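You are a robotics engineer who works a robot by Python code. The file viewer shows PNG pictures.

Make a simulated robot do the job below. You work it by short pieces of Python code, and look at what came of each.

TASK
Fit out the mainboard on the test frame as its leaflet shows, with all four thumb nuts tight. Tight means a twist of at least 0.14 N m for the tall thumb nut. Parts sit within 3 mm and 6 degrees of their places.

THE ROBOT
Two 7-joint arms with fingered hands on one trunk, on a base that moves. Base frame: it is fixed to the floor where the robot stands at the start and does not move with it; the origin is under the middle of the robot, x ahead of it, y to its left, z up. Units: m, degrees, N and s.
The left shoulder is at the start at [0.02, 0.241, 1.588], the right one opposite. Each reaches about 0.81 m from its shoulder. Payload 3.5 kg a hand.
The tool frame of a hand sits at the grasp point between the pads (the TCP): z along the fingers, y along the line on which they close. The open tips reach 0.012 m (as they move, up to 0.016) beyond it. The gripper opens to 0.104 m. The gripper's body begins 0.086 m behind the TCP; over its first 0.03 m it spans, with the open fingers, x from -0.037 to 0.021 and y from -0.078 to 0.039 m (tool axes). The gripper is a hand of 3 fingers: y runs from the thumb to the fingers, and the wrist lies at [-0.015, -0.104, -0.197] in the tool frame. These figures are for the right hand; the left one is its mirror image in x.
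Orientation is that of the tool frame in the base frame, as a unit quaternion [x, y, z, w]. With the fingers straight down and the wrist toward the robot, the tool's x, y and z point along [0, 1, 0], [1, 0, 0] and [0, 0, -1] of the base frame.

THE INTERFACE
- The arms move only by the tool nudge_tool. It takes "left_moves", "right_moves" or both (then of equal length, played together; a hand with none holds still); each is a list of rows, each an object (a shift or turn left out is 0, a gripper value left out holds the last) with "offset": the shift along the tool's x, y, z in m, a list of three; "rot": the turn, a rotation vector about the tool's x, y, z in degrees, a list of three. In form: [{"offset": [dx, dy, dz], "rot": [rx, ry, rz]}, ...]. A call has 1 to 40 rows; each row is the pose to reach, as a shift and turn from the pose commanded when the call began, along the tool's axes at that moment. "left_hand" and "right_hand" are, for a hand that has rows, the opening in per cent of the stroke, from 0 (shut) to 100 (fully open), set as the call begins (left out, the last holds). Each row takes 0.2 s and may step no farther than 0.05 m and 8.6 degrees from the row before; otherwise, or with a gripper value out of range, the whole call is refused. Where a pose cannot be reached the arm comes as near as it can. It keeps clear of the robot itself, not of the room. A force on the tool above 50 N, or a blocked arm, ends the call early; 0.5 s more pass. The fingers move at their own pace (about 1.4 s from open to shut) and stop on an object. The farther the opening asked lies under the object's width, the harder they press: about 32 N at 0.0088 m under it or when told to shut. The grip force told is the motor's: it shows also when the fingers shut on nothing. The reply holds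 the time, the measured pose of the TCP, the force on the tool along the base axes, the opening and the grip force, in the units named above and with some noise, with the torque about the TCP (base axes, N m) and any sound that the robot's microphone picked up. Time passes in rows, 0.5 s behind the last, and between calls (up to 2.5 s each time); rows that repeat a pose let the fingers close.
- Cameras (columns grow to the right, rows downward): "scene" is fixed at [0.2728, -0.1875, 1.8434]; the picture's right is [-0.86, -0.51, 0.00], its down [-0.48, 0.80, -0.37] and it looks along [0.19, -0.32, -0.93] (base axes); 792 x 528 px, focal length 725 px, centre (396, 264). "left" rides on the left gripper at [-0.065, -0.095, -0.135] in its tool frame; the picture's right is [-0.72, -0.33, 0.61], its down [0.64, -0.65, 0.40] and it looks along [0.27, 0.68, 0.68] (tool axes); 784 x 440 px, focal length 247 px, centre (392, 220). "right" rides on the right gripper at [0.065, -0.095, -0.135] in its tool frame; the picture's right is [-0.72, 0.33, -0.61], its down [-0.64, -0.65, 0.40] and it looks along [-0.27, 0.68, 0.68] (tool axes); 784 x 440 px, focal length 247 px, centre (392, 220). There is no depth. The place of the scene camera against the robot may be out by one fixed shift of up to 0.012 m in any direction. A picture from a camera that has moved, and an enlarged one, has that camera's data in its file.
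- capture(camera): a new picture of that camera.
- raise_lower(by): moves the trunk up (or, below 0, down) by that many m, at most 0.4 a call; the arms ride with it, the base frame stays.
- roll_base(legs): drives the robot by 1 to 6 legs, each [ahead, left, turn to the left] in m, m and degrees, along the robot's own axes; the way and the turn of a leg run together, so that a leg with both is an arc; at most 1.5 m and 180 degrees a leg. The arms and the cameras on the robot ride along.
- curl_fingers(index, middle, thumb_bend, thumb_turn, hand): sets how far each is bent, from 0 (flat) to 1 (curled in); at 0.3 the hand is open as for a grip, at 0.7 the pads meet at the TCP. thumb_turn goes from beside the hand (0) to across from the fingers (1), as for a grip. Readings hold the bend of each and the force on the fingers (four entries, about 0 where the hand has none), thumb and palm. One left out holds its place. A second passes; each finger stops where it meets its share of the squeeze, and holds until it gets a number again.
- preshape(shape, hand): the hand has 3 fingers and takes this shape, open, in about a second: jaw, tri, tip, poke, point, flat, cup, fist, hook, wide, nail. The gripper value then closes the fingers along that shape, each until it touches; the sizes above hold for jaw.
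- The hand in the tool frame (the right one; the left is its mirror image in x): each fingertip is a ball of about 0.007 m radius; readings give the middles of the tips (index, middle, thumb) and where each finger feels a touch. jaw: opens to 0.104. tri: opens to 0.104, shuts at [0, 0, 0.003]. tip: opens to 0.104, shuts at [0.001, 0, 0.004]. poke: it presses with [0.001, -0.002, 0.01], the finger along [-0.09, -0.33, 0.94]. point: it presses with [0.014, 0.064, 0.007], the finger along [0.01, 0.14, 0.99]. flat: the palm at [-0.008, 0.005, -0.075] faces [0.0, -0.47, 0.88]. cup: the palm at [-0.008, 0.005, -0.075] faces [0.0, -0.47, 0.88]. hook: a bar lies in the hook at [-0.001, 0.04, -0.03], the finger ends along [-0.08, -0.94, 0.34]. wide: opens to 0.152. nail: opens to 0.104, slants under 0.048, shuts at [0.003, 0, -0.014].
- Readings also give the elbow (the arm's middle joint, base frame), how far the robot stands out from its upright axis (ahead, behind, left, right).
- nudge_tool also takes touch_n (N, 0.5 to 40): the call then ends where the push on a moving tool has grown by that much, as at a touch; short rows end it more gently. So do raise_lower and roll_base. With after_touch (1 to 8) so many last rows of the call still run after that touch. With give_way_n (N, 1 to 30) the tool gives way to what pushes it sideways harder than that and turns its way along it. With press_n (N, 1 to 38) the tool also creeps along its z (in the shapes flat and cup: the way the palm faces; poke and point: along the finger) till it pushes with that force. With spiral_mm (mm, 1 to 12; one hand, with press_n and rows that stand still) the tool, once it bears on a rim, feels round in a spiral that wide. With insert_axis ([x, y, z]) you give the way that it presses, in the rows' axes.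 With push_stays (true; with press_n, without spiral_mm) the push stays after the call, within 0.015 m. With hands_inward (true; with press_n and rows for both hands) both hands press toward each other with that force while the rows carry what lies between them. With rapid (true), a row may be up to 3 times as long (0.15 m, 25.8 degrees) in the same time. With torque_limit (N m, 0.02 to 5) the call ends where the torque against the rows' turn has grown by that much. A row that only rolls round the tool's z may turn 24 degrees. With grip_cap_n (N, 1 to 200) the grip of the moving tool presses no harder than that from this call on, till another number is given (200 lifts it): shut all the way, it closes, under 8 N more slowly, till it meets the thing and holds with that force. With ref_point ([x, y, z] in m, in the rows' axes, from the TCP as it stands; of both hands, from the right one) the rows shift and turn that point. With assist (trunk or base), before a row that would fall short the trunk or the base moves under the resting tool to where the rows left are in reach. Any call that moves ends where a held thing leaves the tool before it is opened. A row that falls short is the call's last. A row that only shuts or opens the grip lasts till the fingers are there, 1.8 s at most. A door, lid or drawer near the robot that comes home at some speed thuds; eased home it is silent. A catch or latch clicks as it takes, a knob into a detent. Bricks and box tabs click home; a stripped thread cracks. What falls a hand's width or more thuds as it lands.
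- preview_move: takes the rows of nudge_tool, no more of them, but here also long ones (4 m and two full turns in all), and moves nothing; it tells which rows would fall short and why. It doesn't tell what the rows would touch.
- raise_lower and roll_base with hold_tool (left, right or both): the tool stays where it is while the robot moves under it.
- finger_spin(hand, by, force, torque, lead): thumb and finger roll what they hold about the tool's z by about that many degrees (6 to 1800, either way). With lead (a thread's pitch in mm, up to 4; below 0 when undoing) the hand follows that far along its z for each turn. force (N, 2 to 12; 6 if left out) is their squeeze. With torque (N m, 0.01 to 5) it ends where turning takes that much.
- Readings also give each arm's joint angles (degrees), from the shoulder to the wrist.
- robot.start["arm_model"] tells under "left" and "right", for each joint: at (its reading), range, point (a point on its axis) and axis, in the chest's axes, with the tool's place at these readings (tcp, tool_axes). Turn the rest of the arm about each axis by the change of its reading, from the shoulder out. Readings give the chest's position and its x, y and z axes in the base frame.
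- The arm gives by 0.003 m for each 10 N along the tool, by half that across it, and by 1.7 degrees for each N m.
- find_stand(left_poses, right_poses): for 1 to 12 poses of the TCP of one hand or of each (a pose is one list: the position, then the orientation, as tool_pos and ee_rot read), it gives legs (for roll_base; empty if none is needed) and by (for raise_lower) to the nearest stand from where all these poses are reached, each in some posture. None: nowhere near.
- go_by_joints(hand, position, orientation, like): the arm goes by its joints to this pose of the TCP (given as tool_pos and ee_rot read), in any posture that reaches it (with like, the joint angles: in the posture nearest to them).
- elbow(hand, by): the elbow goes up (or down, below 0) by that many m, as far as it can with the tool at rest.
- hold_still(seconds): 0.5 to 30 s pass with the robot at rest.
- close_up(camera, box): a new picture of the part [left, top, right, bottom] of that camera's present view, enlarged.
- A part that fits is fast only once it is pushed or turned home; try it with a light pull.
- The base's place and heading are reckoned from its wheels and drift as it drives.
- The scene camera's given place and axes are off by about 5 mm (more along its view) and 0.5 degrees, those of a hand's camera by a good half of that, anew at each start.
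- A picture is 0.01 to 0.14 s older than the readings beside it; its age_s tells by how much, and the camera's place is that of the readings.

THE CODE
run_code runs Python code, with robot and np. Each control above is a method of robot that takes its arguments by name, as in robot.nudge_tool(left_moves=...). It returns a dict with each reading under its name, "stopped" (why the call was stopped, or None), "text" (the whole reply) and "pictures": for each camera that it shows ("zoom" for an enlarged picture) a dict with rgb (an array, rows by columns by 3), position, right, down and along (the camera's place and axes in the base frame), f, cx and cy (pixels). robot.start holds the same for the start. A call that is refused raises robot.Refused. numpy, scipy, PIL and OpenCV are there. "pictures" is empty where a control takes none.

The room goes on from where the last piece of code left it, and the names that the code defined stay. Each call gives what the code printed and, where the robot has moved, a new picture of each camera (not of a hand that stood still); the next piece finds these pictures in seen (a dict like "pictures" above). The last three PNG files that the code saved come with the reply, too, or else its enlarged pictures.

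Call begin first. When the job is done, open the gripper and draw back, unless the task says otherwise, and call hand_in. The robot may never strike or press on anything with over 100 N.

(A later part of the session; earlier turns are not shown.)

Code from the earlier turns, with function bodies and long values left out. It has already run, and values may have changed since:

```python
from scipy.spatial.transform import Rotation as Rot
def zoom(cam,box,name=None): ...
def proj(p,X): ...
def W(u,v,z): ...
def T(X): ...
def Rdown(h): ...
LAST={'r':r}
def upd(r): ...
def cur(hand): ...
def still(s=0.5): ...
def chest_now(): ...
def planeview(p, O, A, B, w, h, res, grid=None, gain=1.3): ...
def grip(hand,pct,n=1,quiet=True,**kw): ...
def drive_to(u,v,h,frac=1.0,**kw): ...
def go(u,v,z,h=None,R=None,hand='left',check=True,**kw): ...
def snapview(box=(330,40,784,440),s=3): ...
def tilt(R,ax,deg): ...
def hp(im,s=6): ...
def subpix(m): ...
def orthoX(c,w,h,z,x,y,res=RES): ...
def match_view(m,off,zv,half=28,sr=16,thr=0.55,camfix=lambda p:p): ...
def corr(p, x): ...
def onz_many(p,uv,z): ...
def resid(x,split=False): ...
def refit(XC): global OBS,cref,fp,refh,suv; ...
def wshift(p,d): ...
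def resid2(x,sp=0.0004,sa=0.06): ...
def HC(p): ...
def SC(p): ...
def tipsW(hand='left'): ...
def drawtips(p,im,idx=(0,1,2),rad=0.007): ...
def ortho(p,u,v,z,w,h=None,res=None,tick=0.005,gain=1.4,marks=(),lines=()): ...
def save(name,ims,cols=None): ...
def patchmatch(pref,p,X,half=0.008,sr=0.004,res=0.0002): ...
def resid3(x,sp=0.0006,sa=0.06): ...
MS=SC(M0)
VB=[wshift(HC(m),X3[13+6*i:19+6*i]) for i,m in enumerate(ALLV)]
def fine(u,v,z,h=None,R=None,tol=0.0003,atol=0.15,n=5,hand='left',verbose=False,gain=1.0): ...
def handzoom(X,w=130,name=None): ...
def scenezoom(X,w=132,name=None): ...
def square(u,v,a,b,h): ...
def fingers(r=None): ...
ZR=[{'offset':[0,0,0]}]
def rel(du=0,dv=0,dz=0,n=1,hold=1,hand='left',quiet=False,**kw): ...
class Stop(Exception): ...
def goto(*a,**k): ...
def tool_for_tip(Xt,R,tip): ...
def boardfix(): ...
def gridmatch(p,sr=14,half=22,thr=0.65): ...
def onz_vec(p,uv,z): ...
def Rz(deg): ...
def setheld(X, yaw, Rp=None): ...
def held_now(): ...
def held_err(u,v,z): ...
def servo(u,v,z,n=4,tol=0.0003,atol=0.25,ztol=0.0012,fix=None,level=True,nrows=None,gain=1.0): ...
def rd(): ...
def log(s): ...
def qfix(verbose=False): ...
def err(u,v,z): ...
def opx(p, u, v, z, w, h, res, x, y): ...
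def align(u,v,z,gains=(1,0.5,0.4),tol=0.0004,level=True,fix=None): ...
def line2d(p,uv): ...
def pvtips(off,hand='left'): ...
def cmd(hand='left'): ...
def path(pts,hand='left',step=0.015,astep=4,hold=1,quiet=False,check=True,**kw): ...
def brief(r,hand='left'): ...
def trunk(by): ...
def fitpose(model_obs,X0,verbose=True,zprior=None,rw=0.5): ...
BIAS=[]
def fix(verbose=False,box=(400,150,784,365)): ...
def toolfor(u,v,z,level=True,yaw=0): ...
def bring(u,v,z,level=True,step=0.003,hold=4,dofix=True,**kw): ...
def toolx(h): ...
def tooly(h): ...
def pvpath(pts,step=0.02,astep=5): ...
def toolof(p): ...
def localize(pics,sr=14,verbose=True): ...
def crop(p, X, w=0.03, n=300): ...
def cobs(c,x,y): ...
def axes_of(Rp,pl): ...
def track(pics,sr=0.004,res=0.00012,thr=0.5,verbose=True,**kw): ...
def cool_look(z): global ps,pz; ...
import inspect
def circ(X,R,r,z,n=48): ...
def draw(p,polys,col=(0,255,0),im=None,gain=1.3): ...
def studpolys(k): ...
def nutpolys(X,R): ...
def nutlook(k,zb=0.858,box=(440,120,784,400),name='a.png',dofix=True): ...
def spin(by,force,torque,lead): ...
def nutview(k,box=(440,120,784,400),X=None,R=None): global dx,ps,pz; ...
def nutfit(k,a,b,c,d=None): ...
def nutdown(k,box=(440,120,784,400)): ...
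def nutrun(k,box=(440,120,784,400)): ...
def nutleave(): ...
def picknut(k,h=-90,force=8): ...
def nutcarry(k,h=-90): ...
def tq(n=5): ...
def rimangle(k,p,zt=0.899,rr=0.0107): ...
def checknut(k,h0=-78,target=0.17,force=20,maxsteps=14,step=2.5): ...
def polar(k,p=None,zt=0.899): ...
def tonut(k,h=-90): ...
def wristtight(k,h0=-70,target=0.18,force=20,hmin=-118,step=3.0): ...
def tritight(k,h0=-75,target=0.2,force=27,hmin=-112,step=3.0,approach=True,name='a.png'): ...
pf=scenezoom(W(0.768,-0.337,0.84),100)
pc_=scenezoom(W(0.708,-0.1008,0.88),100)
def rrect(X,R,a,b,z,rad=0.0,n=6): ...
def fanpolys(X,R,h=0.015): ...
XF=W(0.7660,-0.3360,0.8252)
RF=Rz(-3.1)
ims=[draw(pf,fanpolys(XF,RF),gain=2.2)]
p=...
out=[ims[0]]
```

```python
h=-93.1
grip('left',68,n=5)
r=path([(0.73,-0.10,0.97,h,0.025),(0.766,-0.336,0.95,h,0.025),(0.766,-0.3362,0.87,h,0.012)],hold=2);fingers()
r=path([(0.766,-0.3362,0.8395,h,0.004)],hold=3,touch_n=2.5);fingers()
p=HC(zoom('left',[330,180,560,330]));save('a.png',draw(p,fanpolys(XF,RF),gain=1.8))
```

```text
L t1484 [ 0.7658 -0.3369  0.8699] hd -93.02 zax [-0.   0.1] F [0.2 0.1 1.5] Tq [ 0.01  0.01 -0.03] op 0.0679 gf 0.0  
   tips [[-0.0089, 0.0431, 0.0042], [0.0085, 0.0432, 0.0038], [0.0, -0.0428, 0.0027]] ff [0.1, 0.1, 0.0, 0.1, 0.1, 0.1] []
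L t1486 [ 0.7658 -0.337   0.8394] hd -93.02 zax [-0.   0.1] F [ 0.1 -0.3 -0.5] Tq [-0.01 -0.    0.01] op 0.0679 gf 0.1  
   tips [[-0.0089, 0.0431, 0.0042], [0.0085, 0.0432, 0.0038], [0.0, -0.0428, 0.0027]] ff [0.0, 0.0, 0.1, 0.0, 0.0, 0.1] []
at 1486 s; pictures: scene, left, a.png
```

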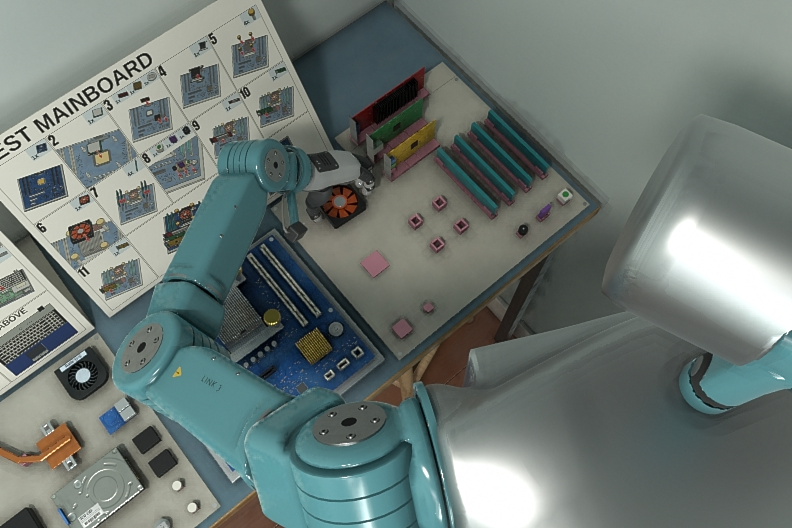

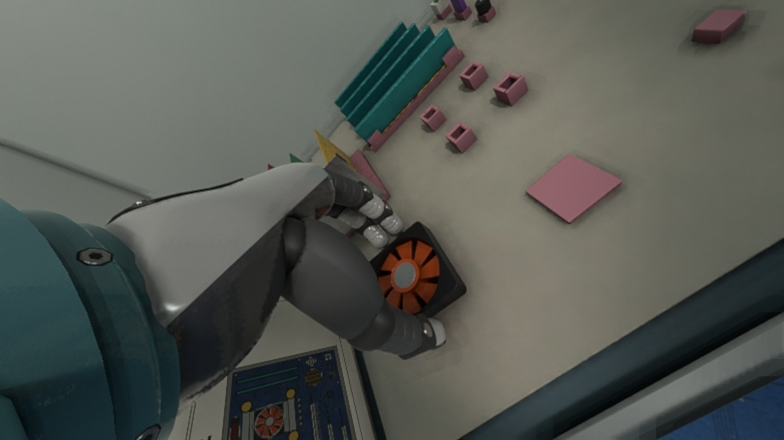

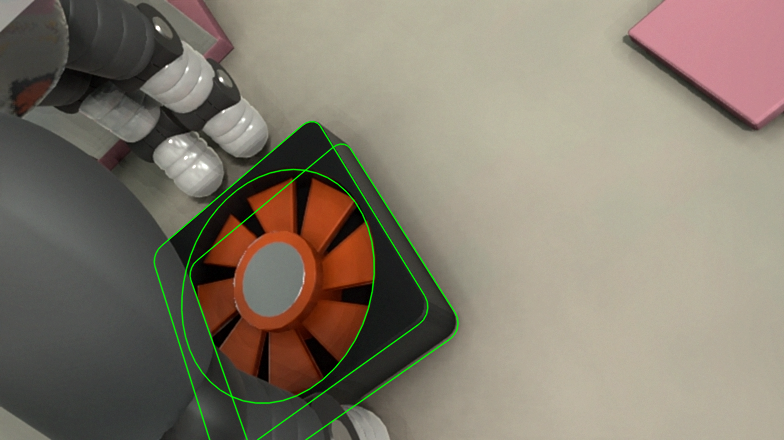

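```python
r=rel(dz=-0.0008,n=1,hold=2,touch_n=2.5)
r=upd(robot.nudge_tool(left_moves=ZR*7,left_hand=0,grip_cap_n=10));brief(r);fingers()
r=rel(dz=0.02,n=6,hold=2);fingers()
p=HC(zoom('left',[330,180,560,330]));t,R=cur('left');save('a.png',draw(p,fanpolys(XF+[0,0,0.02],RF),gain=1.8))
```

```text
L t1487 [ 0.7645 -0.3368  0.8396] hd -93.02 zax [-0.   0.1] F [-0.8  1.1 -0.3] Tq [ 0.    0.   -0.02] op 0.0679 gf 0.0  
L t1489 [ 0.7645 -0.3369  0.8398] hd -93.02 zax [-0.   0.1] F [ 0.  -0.9  0.6] Tq [-0.   -0.02 -0.01] op 0.055 gf 9.5  
   tips [[-0.0092, 0.0342, 0.004], [0.0076, 0.036, 0.004], [-0.0007, -0.0365, 0.0033]] ff [5.2, 4.4, 0.0, 0.1, 9.5, 0.0] [('left_touch', [[-0.0087, 0.0302, 0.0045], [0.0073, 0.0303, 0.0042], [-0.0004, -0.0304, 0.0029]])]
L t1491 [ 0.7655 -0.3356  0.8579] hd -92.90 zax [-0.   0.1] F [-0.3  0.2 -0.7] Tq [-0.    0.01 -0.04] op 0.055 gf 9.8  
   tips [[-0.0092, 0.0342, 0.004], [0.0076, 0.036, 0.004], [-0.0007, -0.0365, 0.0033]] ff [5.2, 4.3, 0.0, 0.0, 9.3, 0.0] [('left_touch', [[-0.0086, 0.0295, 0.0033], [0.0082, 0.0304, 0.0042], [0.0002, -0.0307, 0.0025]])]
at 1491 s; pictures: scene, left, a.png
```

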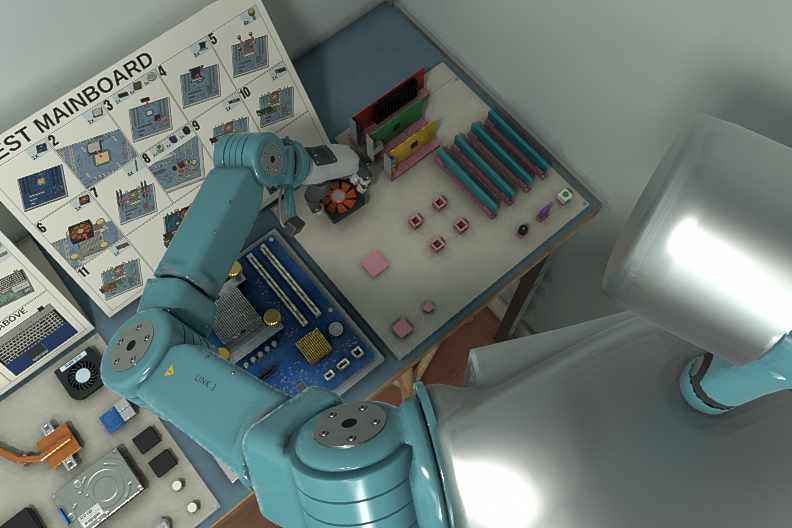

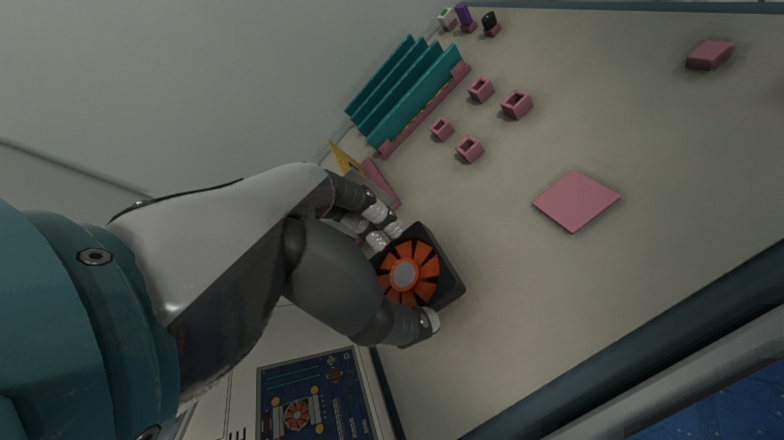

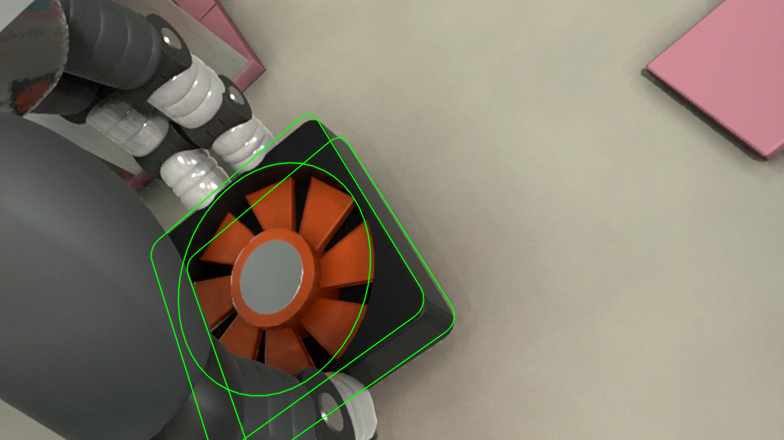

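```python
r=path([(0.7655,-0.336,0.94,-92,0.012),(0.7075,-0.1011,0.94,-90.3,0.018),(0.7075,-0.1011,0.905,-90.3,0.006)],hold=4);fingers()
BIAS.clear();dx=fix(True,(470,120,784,400))
pz=corr(HC(zoom('left',[340,200,510,345])),dx);ps=scenezoom(W(0.7075,-0.1011,0.895),90)
t,Rt=LAST['true'];X=W(*T(t)[:2],t[2]-0.0145);R=Rz(-0.3)
save('a.png',[draw(p,fanpolys(X,R),gain=1.6) for p in (pz,ps)],1);print(T(X),pz['rgb'].shape)
```

```text
L t1497 [ 0.707  -0.0995  0.9058] hd -90.23 zax [-0.1 -0. ] F [ 0. -1. -1.] Tq [ 0.01 -0.03  0.  ] op 0.0537 gf 10.0  
   tips [[-0.0092, 0.0342, 0.004], [0.0097, 0.0347, 0.0046], [-0.0007, -0.0365, 0.0033]] ff [5.4, 3.9, 0.0, 0.0, 9.4, 0.0] [('left_touch', [[-0.0096, 0.0296, 0.0038], [0.0087, 0.0293, 0.0048], [-0.0002, -0.0316, 0.0031]])]
localize n 289 res 0.028 mm true-read TCP mm [-0.23 -0.89  0.73] rot [-0.06  0.01  0.01]
[ 0.7072 -0.1004  0.8915] (440, 784, 3)
at 1497 s; pictures: scene, left, a.png
```

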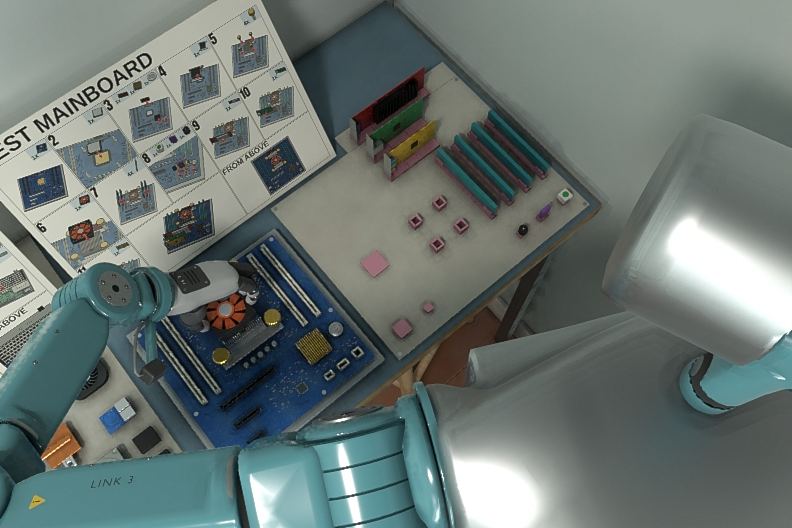

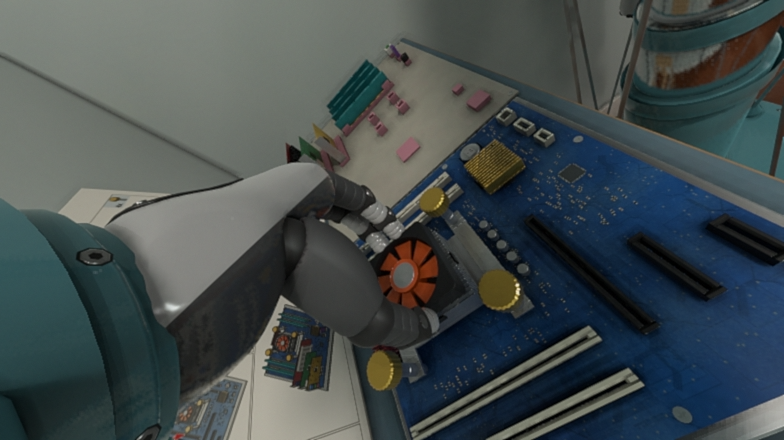

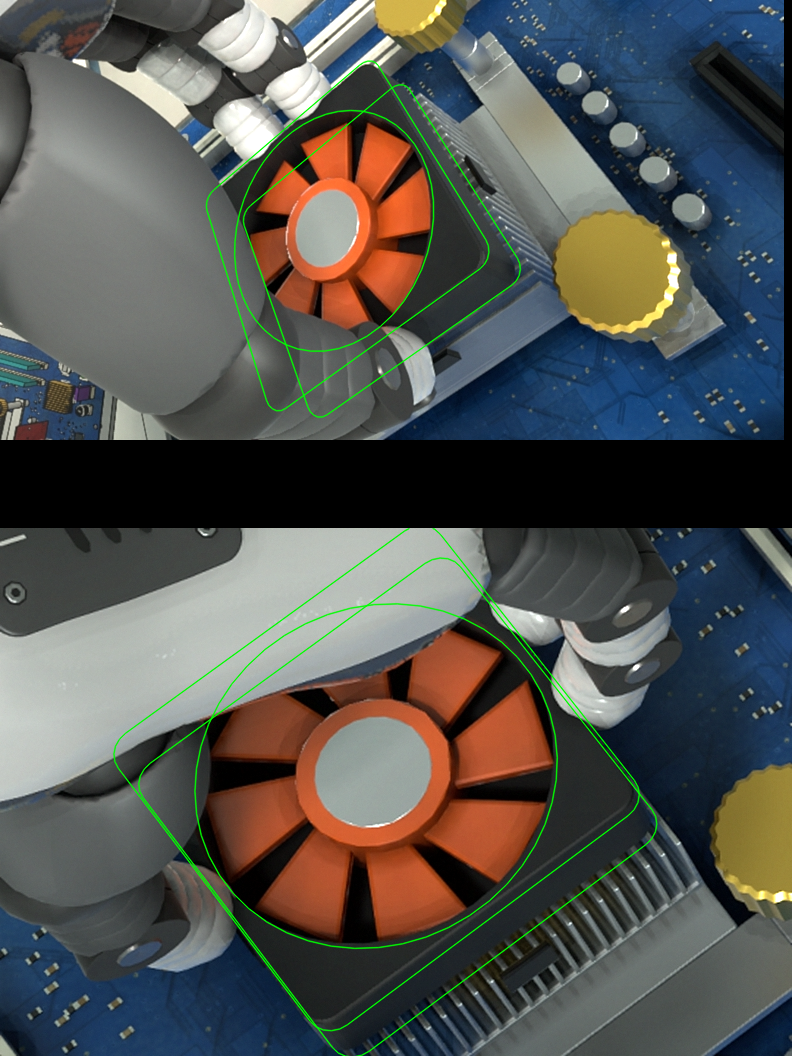

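```python
def gam(p,g=0.55):
    q=dict(p);q['rgb']=(255*(p['rgb']/255.)**g).astype(np.uint8);return q
zt=0.9065
ln=[[T(P)[:2] for P in pl] for pl in fanpolys(X,R)[1:]]
save('a.png',[ortho(gam(p),0.7075,-0.1011,zt,0.08,gain=1.2,lines=ln) for p in (pz,ps)])
```

```text
at 1497 s; pictures: a.png
```

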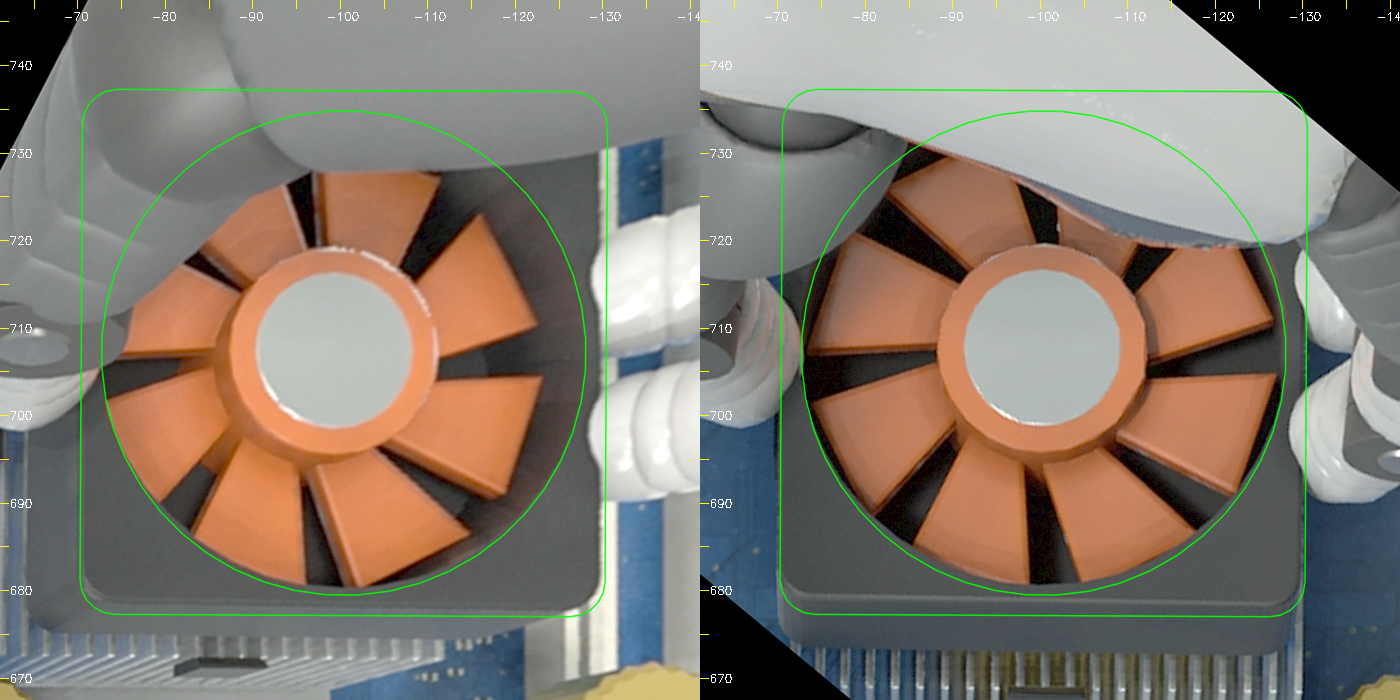

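```python
setheld(W(0.7085,-0.1001,0.8915),-0.7)
XC=W(0.7078,-0.1012,0.882);RC=Rz(-0.6)
ln=[[T(P)[:2] for P in rrect(XC,RC,0.0608,0.0608,0)]]
save('a.png',[ortho(gam(p),0.7075,-0.1011,0.882,0.08,gain=1.2,lines=ln) for p in (pz,pc_)])
```

```text
at 1497 s; pictures: a.png
```

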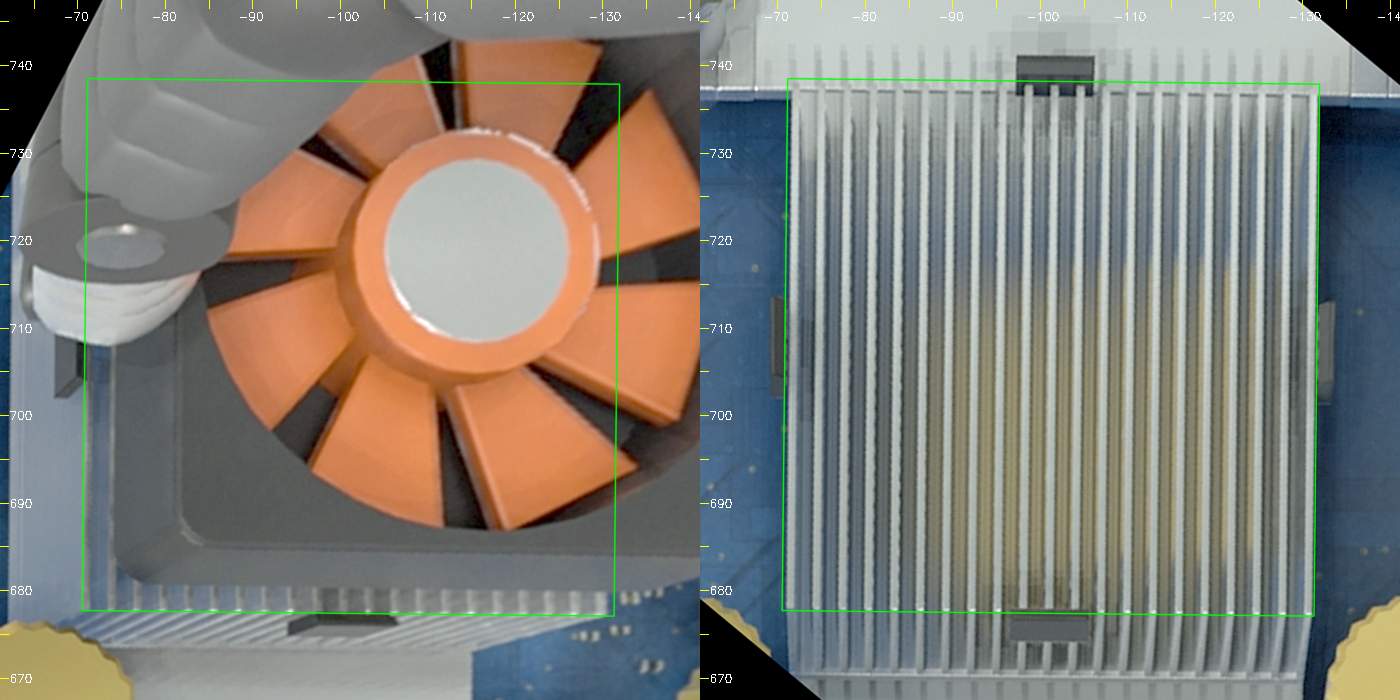

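```python
setheld(W(0.7085,-0.1001,0.8915),-0.1)
tg=(0.7076,-0.1012)
for i in range(3):
    r=bring(*tg,0.887,level=False,hold=4,dofix=False);fix(False,(470,120,784,400));e,_=err(*tg,0.887)
    if np.hypot(e[0],e[1])<0.0006: break
r=bring(*tg,0.877,level=False,step=0.001,hold=2,dofix=False,touch_n=3.0)
r=still(0.5);brief(r);fingers();dx=fix(False,(470,120,784,400));err(*tg,0.879)
pz=corr(HC(zoom('left',[340,200,510,345])),dx);ps=scenezoom(W(0.7075,-0.1011,0.895),90)
X,R=held_now();R=R@Rz(-0.6)
save('a.png',[draw(gam(p),fanpolys(X,R),gain=1.1) for p in (pz,ps)],1)
```

```text
L t1498 [ 0.7067 -0.102   0.901 ] hd -90.23 zax [-0.1 -0. ] F [ 0.5 -0.7 -0.5] Tq [0.01 0.01 0.  ] op 0.0537 gf 9.8  
  err mm [-0.27 -0.21 -0.86] deg [-0.01 -0.04  0.11]
L t1501 [ 0.7066 -0.1009  0.896 ] hd -90.23 zax [-0.1 -0. ] F [-0.2  0.2  1.3] Tq [ 0.    0.02 -0.03] op 0.0537 gf 10.2 TOUCH stopped in row 9 ( 
L t1501 [ 0.7066 -0.1009  0.896 ] hd -90.23 zax [-0.1 -0. ] F [-0.2  0.5  1. ] Tq [-0.02  0.02  0.  ] op 0.0537 gf 10.0  
   tips [[-0.0092, 0.0342, 0.004], [0.009, 0.0341, 0.0051], [-0.0007, -0.0365, 0.0033]] ff [5.6, 3.9, 0.1, 0.0, 9.7, 0.1] [('left_touch', [[-0.0087, 0.0295, 0.0035], [0.0086, 0.0289, 0.0058], [0.0003, -0.0313, 0.003]])]
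  err mm [-0.29  0.26 -2.92] deg [-0.01 -0.03  0.1 ]
at 1501 s; pictures: scene, left, a.png
```

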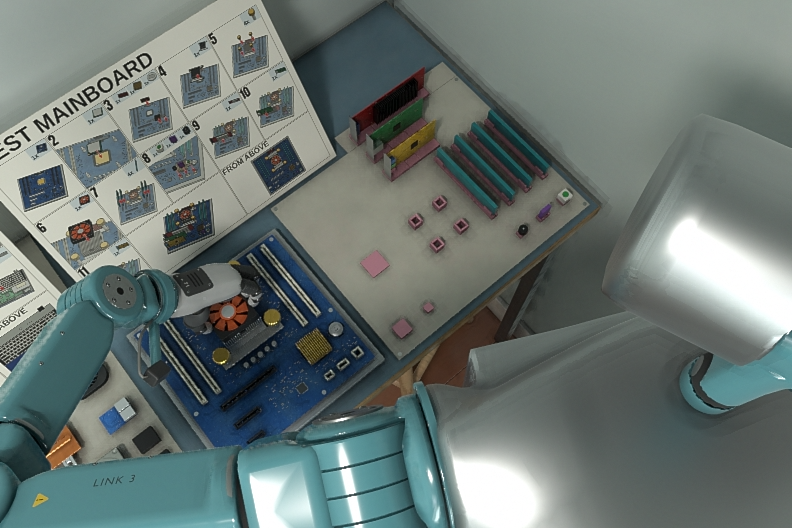

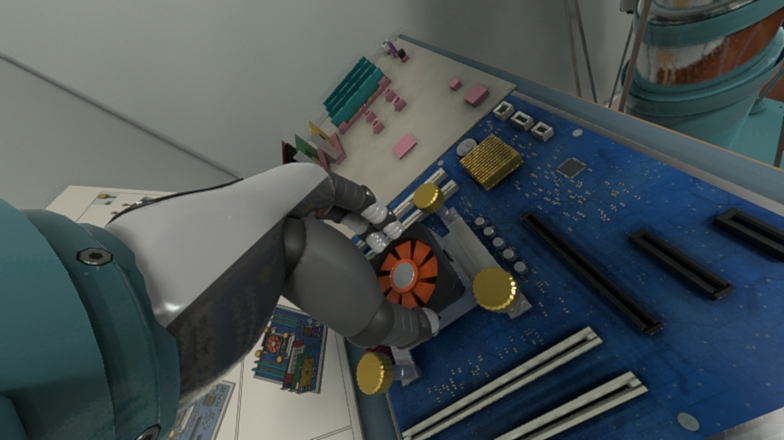

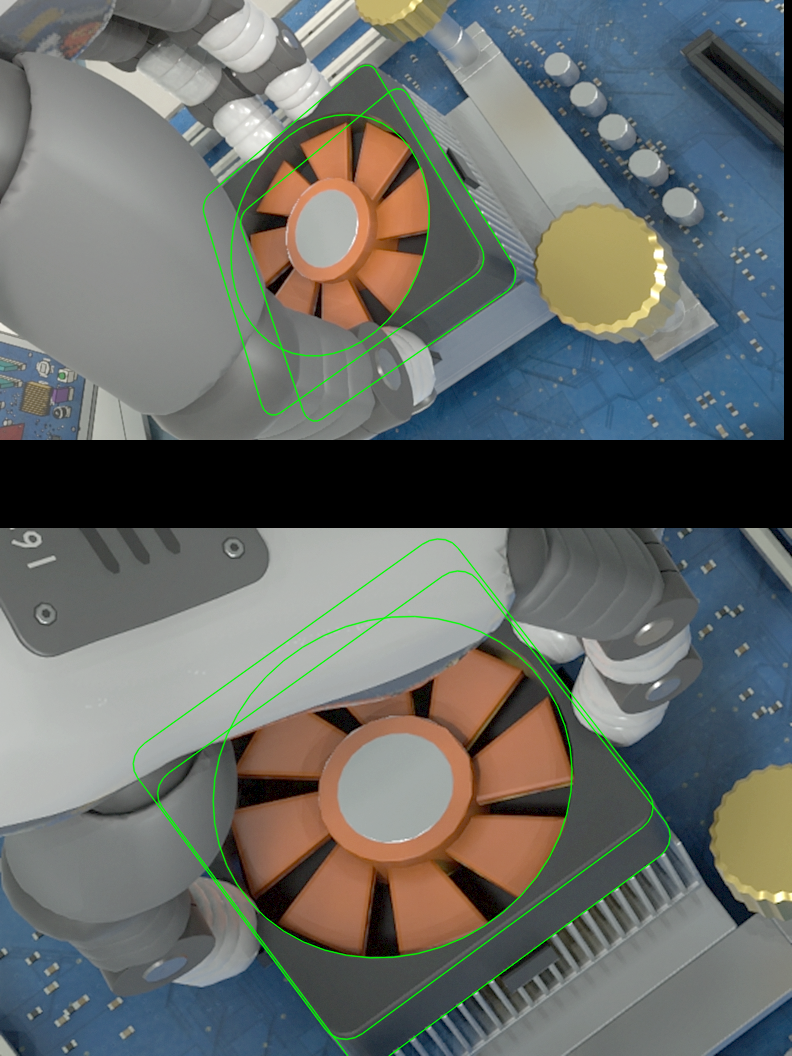

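```python
r=upd(robot.nudge_tool(left_moves=ZR*8,press_n=6));brief(r);fingers()
dx=fix(False,(470,120,784,400));err(*tg,0.879)
```

```text
L t1503 [ 0.7067 -0.1028  0.8942] hd -90.23 zax [ 0.  -0.1] F [ 0.7 -0.1  4.8] Tq [-0.01  0.02 -0.01] op 0.0537 gf 10.3  ['heard: snap']
   tips [[-0.0092, 0.0342, 0.004], [0.009, 0.0341, 0.0041], [-0.0007, -0.0365, 0.0033]] ff [5.7, 4.4, 0.1, 0.0, 9.9, 0.1] [('left_touch', [[-0.0093, 0.0291, 0.0045], [0.0083, 0.0287, 0.0037], [0.0006, -0.0309, 0.0035]])]
  err mm [-0.48  0.11 -1.47] deg [0.05 0.09 0.07]
at 1503 s; pictures: scene, 2363_zoom.png
```

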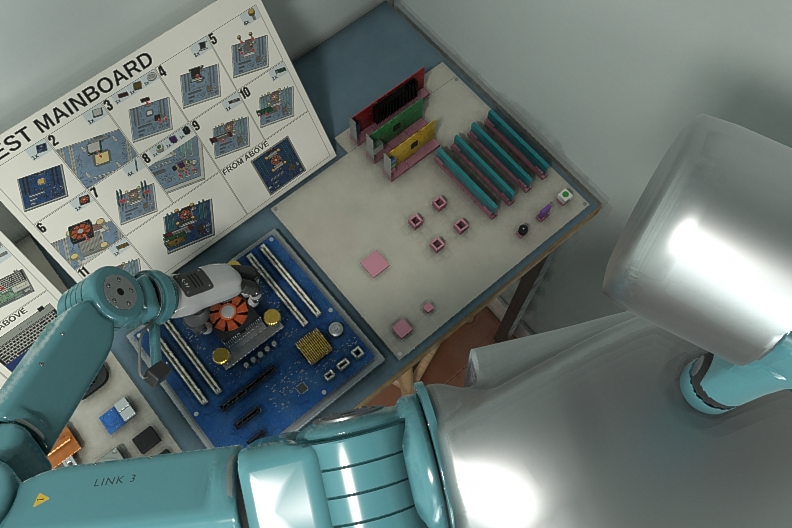

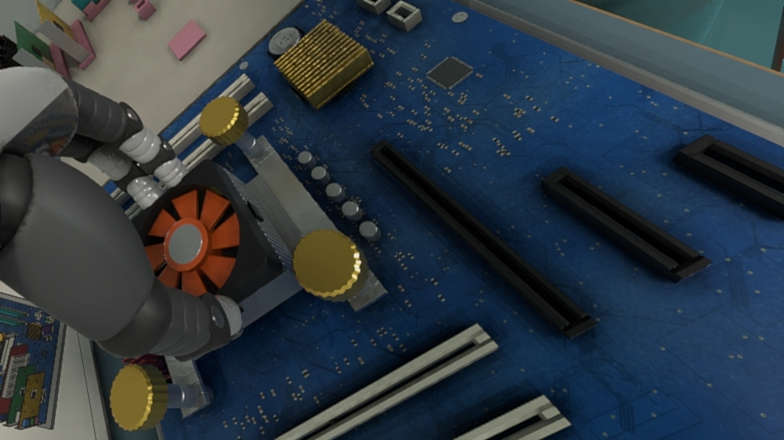

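```python
r=grip('left',68,n=4,quiet=False)
p=T(cmd()[0]);r=path([(p[0],p[1],0.92,None,0.005),(p[0],p[1],0.96,-90,0.012),(0.70,0.02,0.98,-90,0.025)],hold=2)
pd=scenezoom(W(0.665,-0.56,0.85),150);pr=scenezoom(W(0.708,-0.1875,0.85),132)
pl=zoom('scene',[95,160,185,240])
save('a.png',[gam(pd,0.7)['rgb'],gam(pr,0.7)['rgb'],gam(pl,0.7)['rgb'],gam(scenezoom(W(0.708,-0.1,0.89),132),0.7)['rgb']],2)
```

```text
L t1505 [ 0.7066 -0.1027  0.8942] hd -90.23 zax [-0.1 -0. ] F [-0.2  0.   0.1] Tq [ 0.01 -0.01  0.02] op 0.0711 gf 0.1  
L t1509 [0.7011 0.0205 0.9801] hd -90.23 zax [-0.1 -0.1] F [-0.   0.4 -0.1] Tq [ 0.03  0.   -0.03] op 0.0711 gf 0.1
at 1509 s; pictures: scene, left, a.png
```

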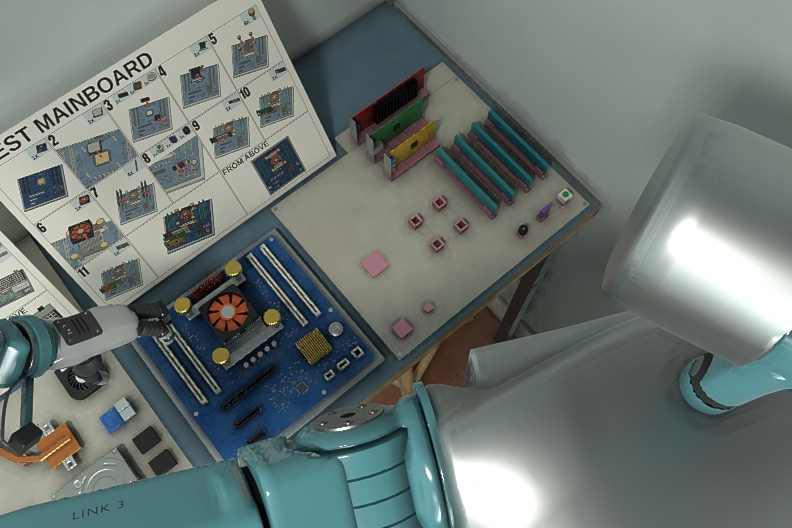

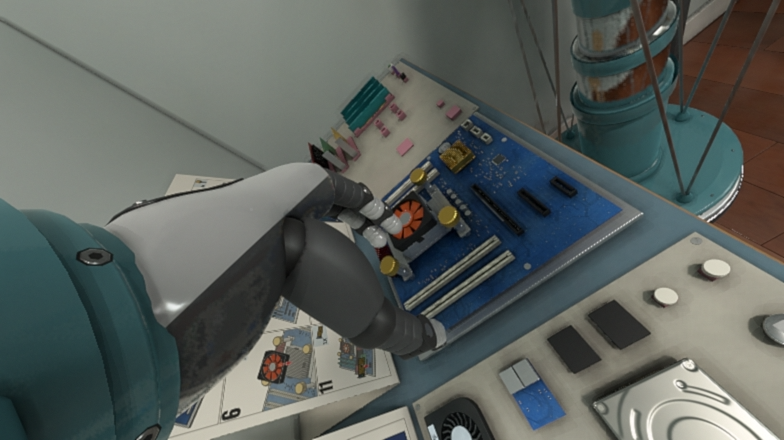

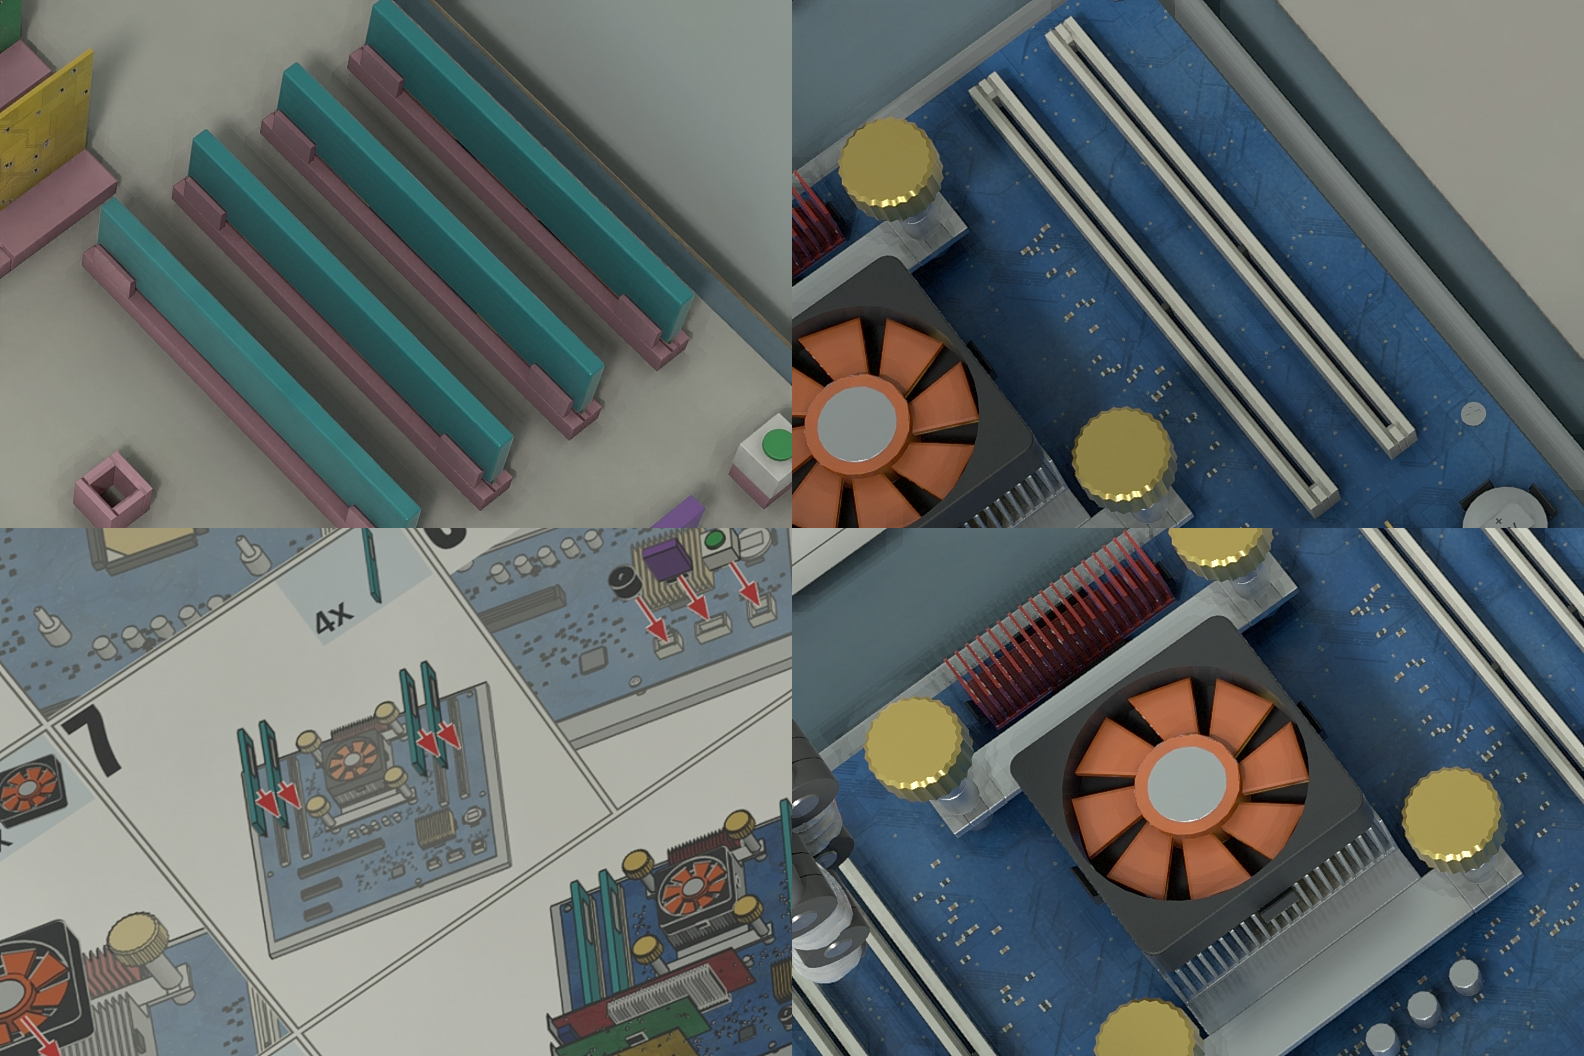

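```python
ims=[ortho(gam(p,0.8),0.708,v,0.852,0.05,0.16,res=0.00018,gain=1.1) for v in (-0.0145,-0.1875) for p in (MS,)]
def bestvb(X,idx):
    out=[]
    for i in idx:
        c=proj(VB[i],X);h_,w_=VB[i]['rgb'].shape[:2]
        if np.all((c[...,0]>0)&(c[...,0]<w_)&(c[...,1]>0)&(c[...,1]<h_)): out.append(i)
    return out
for v in (-0.0145,-0.1875):
    idx=bestvb(np.array([W(0.64,v,0.852),W(0.775,v,0.852)]),range(7));print(v,idx,[np.round(T(VB[i]['position']),2) for i in idx])
    for i in idx[:2]: ims.append(ortho(gam(VB[i],0.8),0.708,v,0.852,0.05,0.16,res=0.00018,gain=1.1))
save('a.png',ims)
```

```text
-0.0145 [0] [array([ 0.64, -0.  ,  1.07])]
-0.1875 [0, 1, 2, 3, 4, 5] [array([ 0.64, -0.  ,  1.07]), array([ 0.64, -0.04,  1.03]), array([ 0.71, -0.04,  1.1 ]), array([ 0.62, -0.09,  1.06]), array([ 0.65, -0.13,  1.06]), array([ 0.61, -0.02,  1.04])]
at 1509 s; pictures: a.png
```

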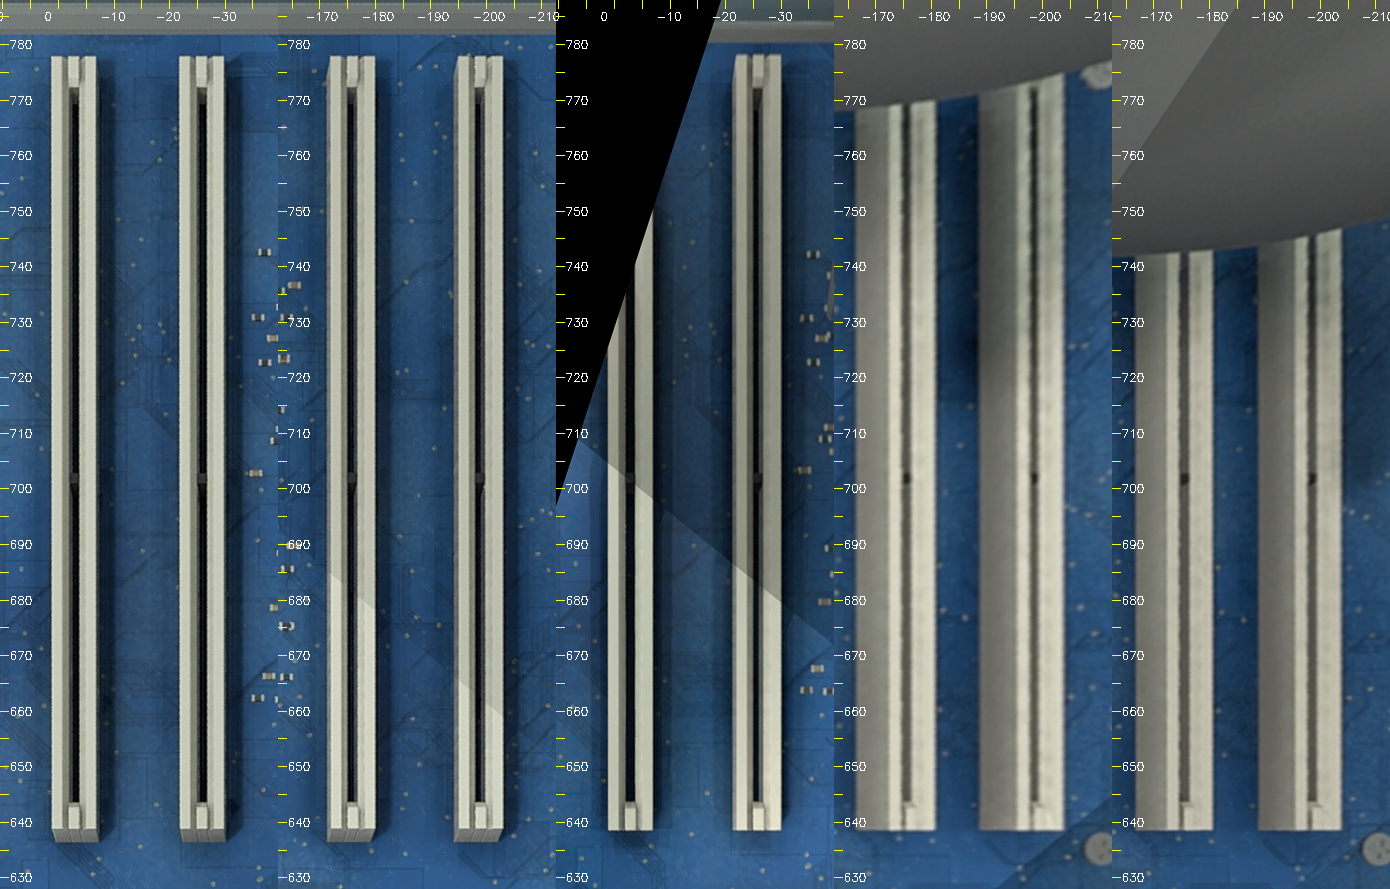

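```python
SL=[-0.0028,-0.0258,-0.1758,-0.1988];SU=0.7082
X=np.array([W(0.60,-0.505,0.86),W(0.73,-0.61,0.86),W(0.60,-0.61,0.86),W(0.73,-0.505,0.86)])
idx=bestvb(X,range(11));print(idx,[np.round(T(VB[i]['position']),2) for i in range(7,11)])
ims=[ortho(gam(p,0.8),0.665,-0.56,0.862,0.15,0.16,res=0.00022,gain=1.2) for p in [MS]+[VB[i] for i in idx if i>=7]]
save('a.png',ims,2)
```

```text
[0, 5, 7, 8, 9] [array([ 0.6 , -0.27,  1.09]), array([ 0.52, -0.42,  1.07]), array([ 0.65, -0.45,  1.1 ]), array([ 0.6 , -0.44,  1.09])]
at 1509 s; pictures: a.png
```

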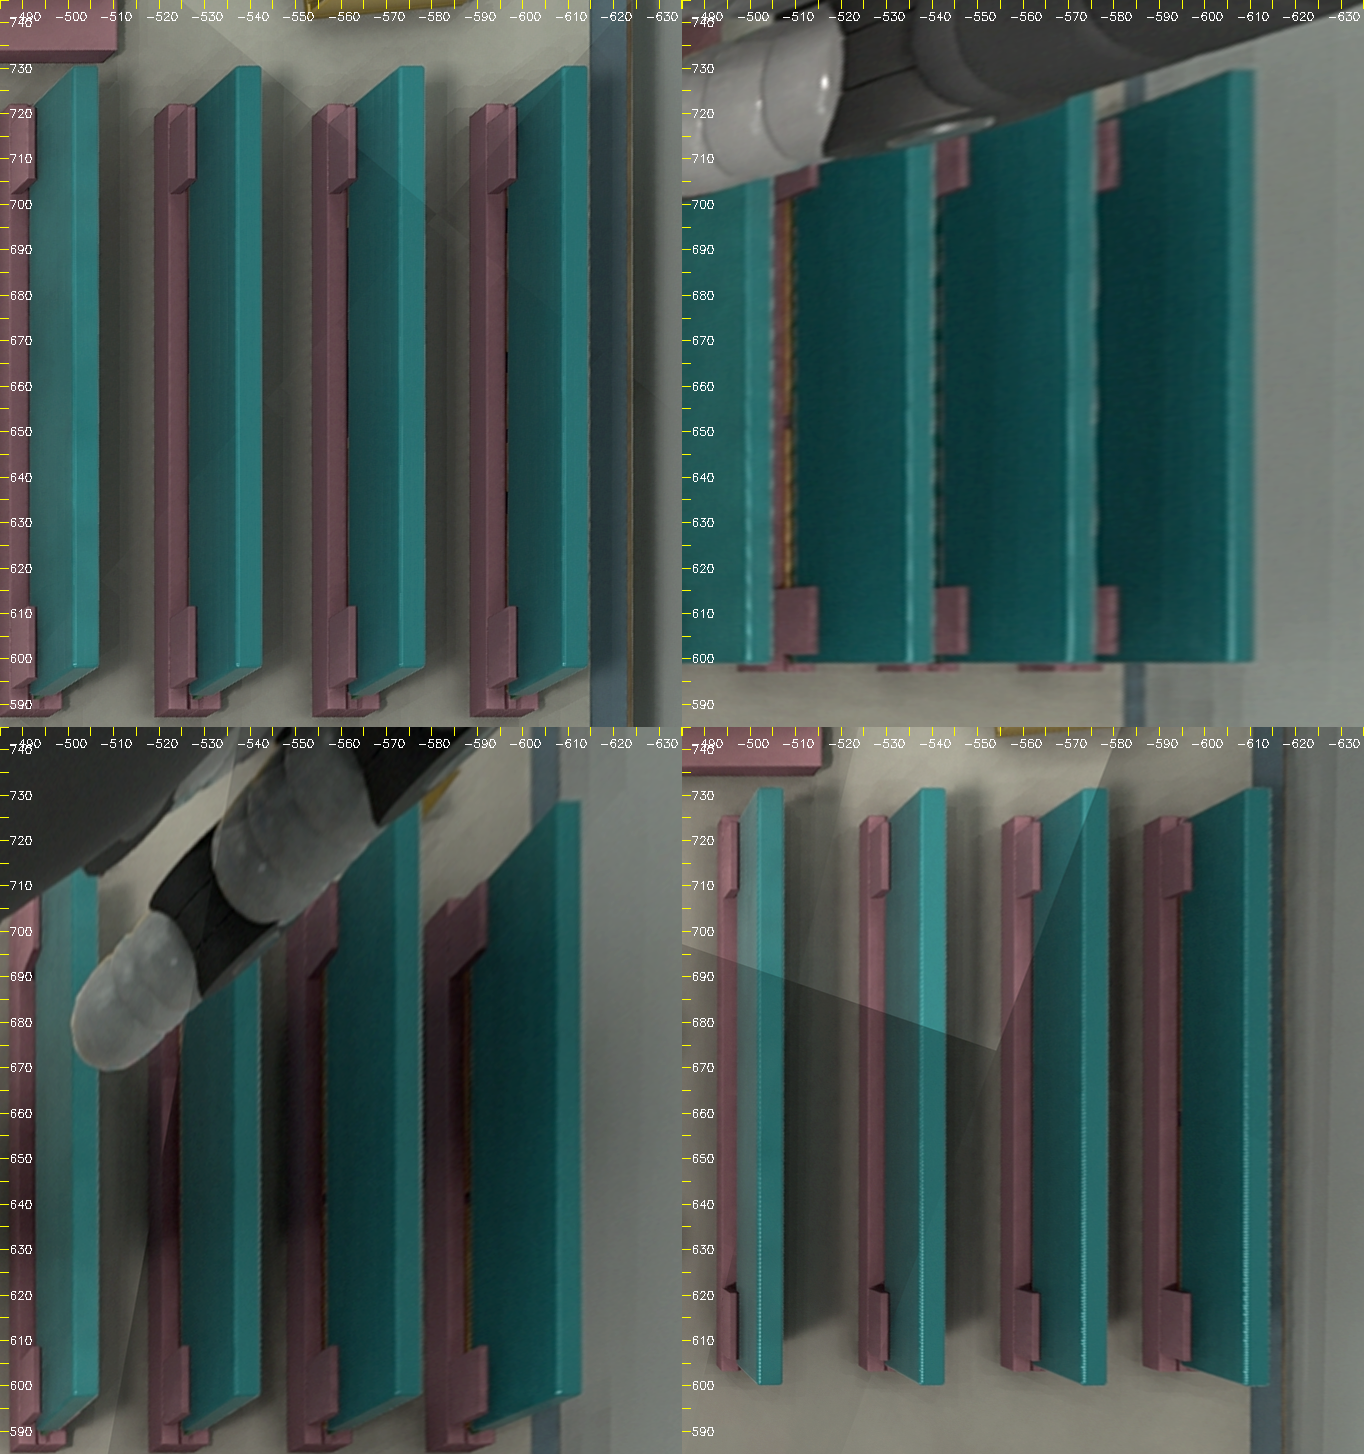

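```python
DV=[-0.5057,-0.5417,-0.5777,-0.6137];DU=0.6659;DZ=0.8582
def Rtilt(h,ax=0,ay=0):
    return Rdown(h)@Rot.from_rotvec(np.radians([ax,ay,0])).as_matrix()
grip('left',6,n=5)
Rv=Rtilt(-90,0,-42);print(T(Rv[:,2]))
r=path([(0.66,-0.08,1.02,-90,0.025),(0.62,-0.12,1.02,Rv,0.02)],hold=2);fingers()
t,R=cur('left');psd=scenezoom(t-R[:,2]*0.03,170)
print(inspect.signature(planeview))
```

```text
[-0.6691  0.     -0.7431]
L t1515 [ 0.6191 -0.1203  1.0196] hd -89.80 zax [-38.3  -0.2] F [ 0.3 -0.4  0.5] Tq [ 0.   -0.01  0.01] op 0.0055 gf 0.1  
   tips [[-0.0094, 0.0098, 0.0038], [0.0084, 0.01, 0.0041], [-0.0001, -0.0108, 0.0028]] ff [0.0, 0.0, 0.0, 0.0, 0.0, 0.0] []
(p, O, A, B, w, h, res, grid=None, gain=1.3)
at 1515 s; pictures: scene, left, 2388_zoom.png
```

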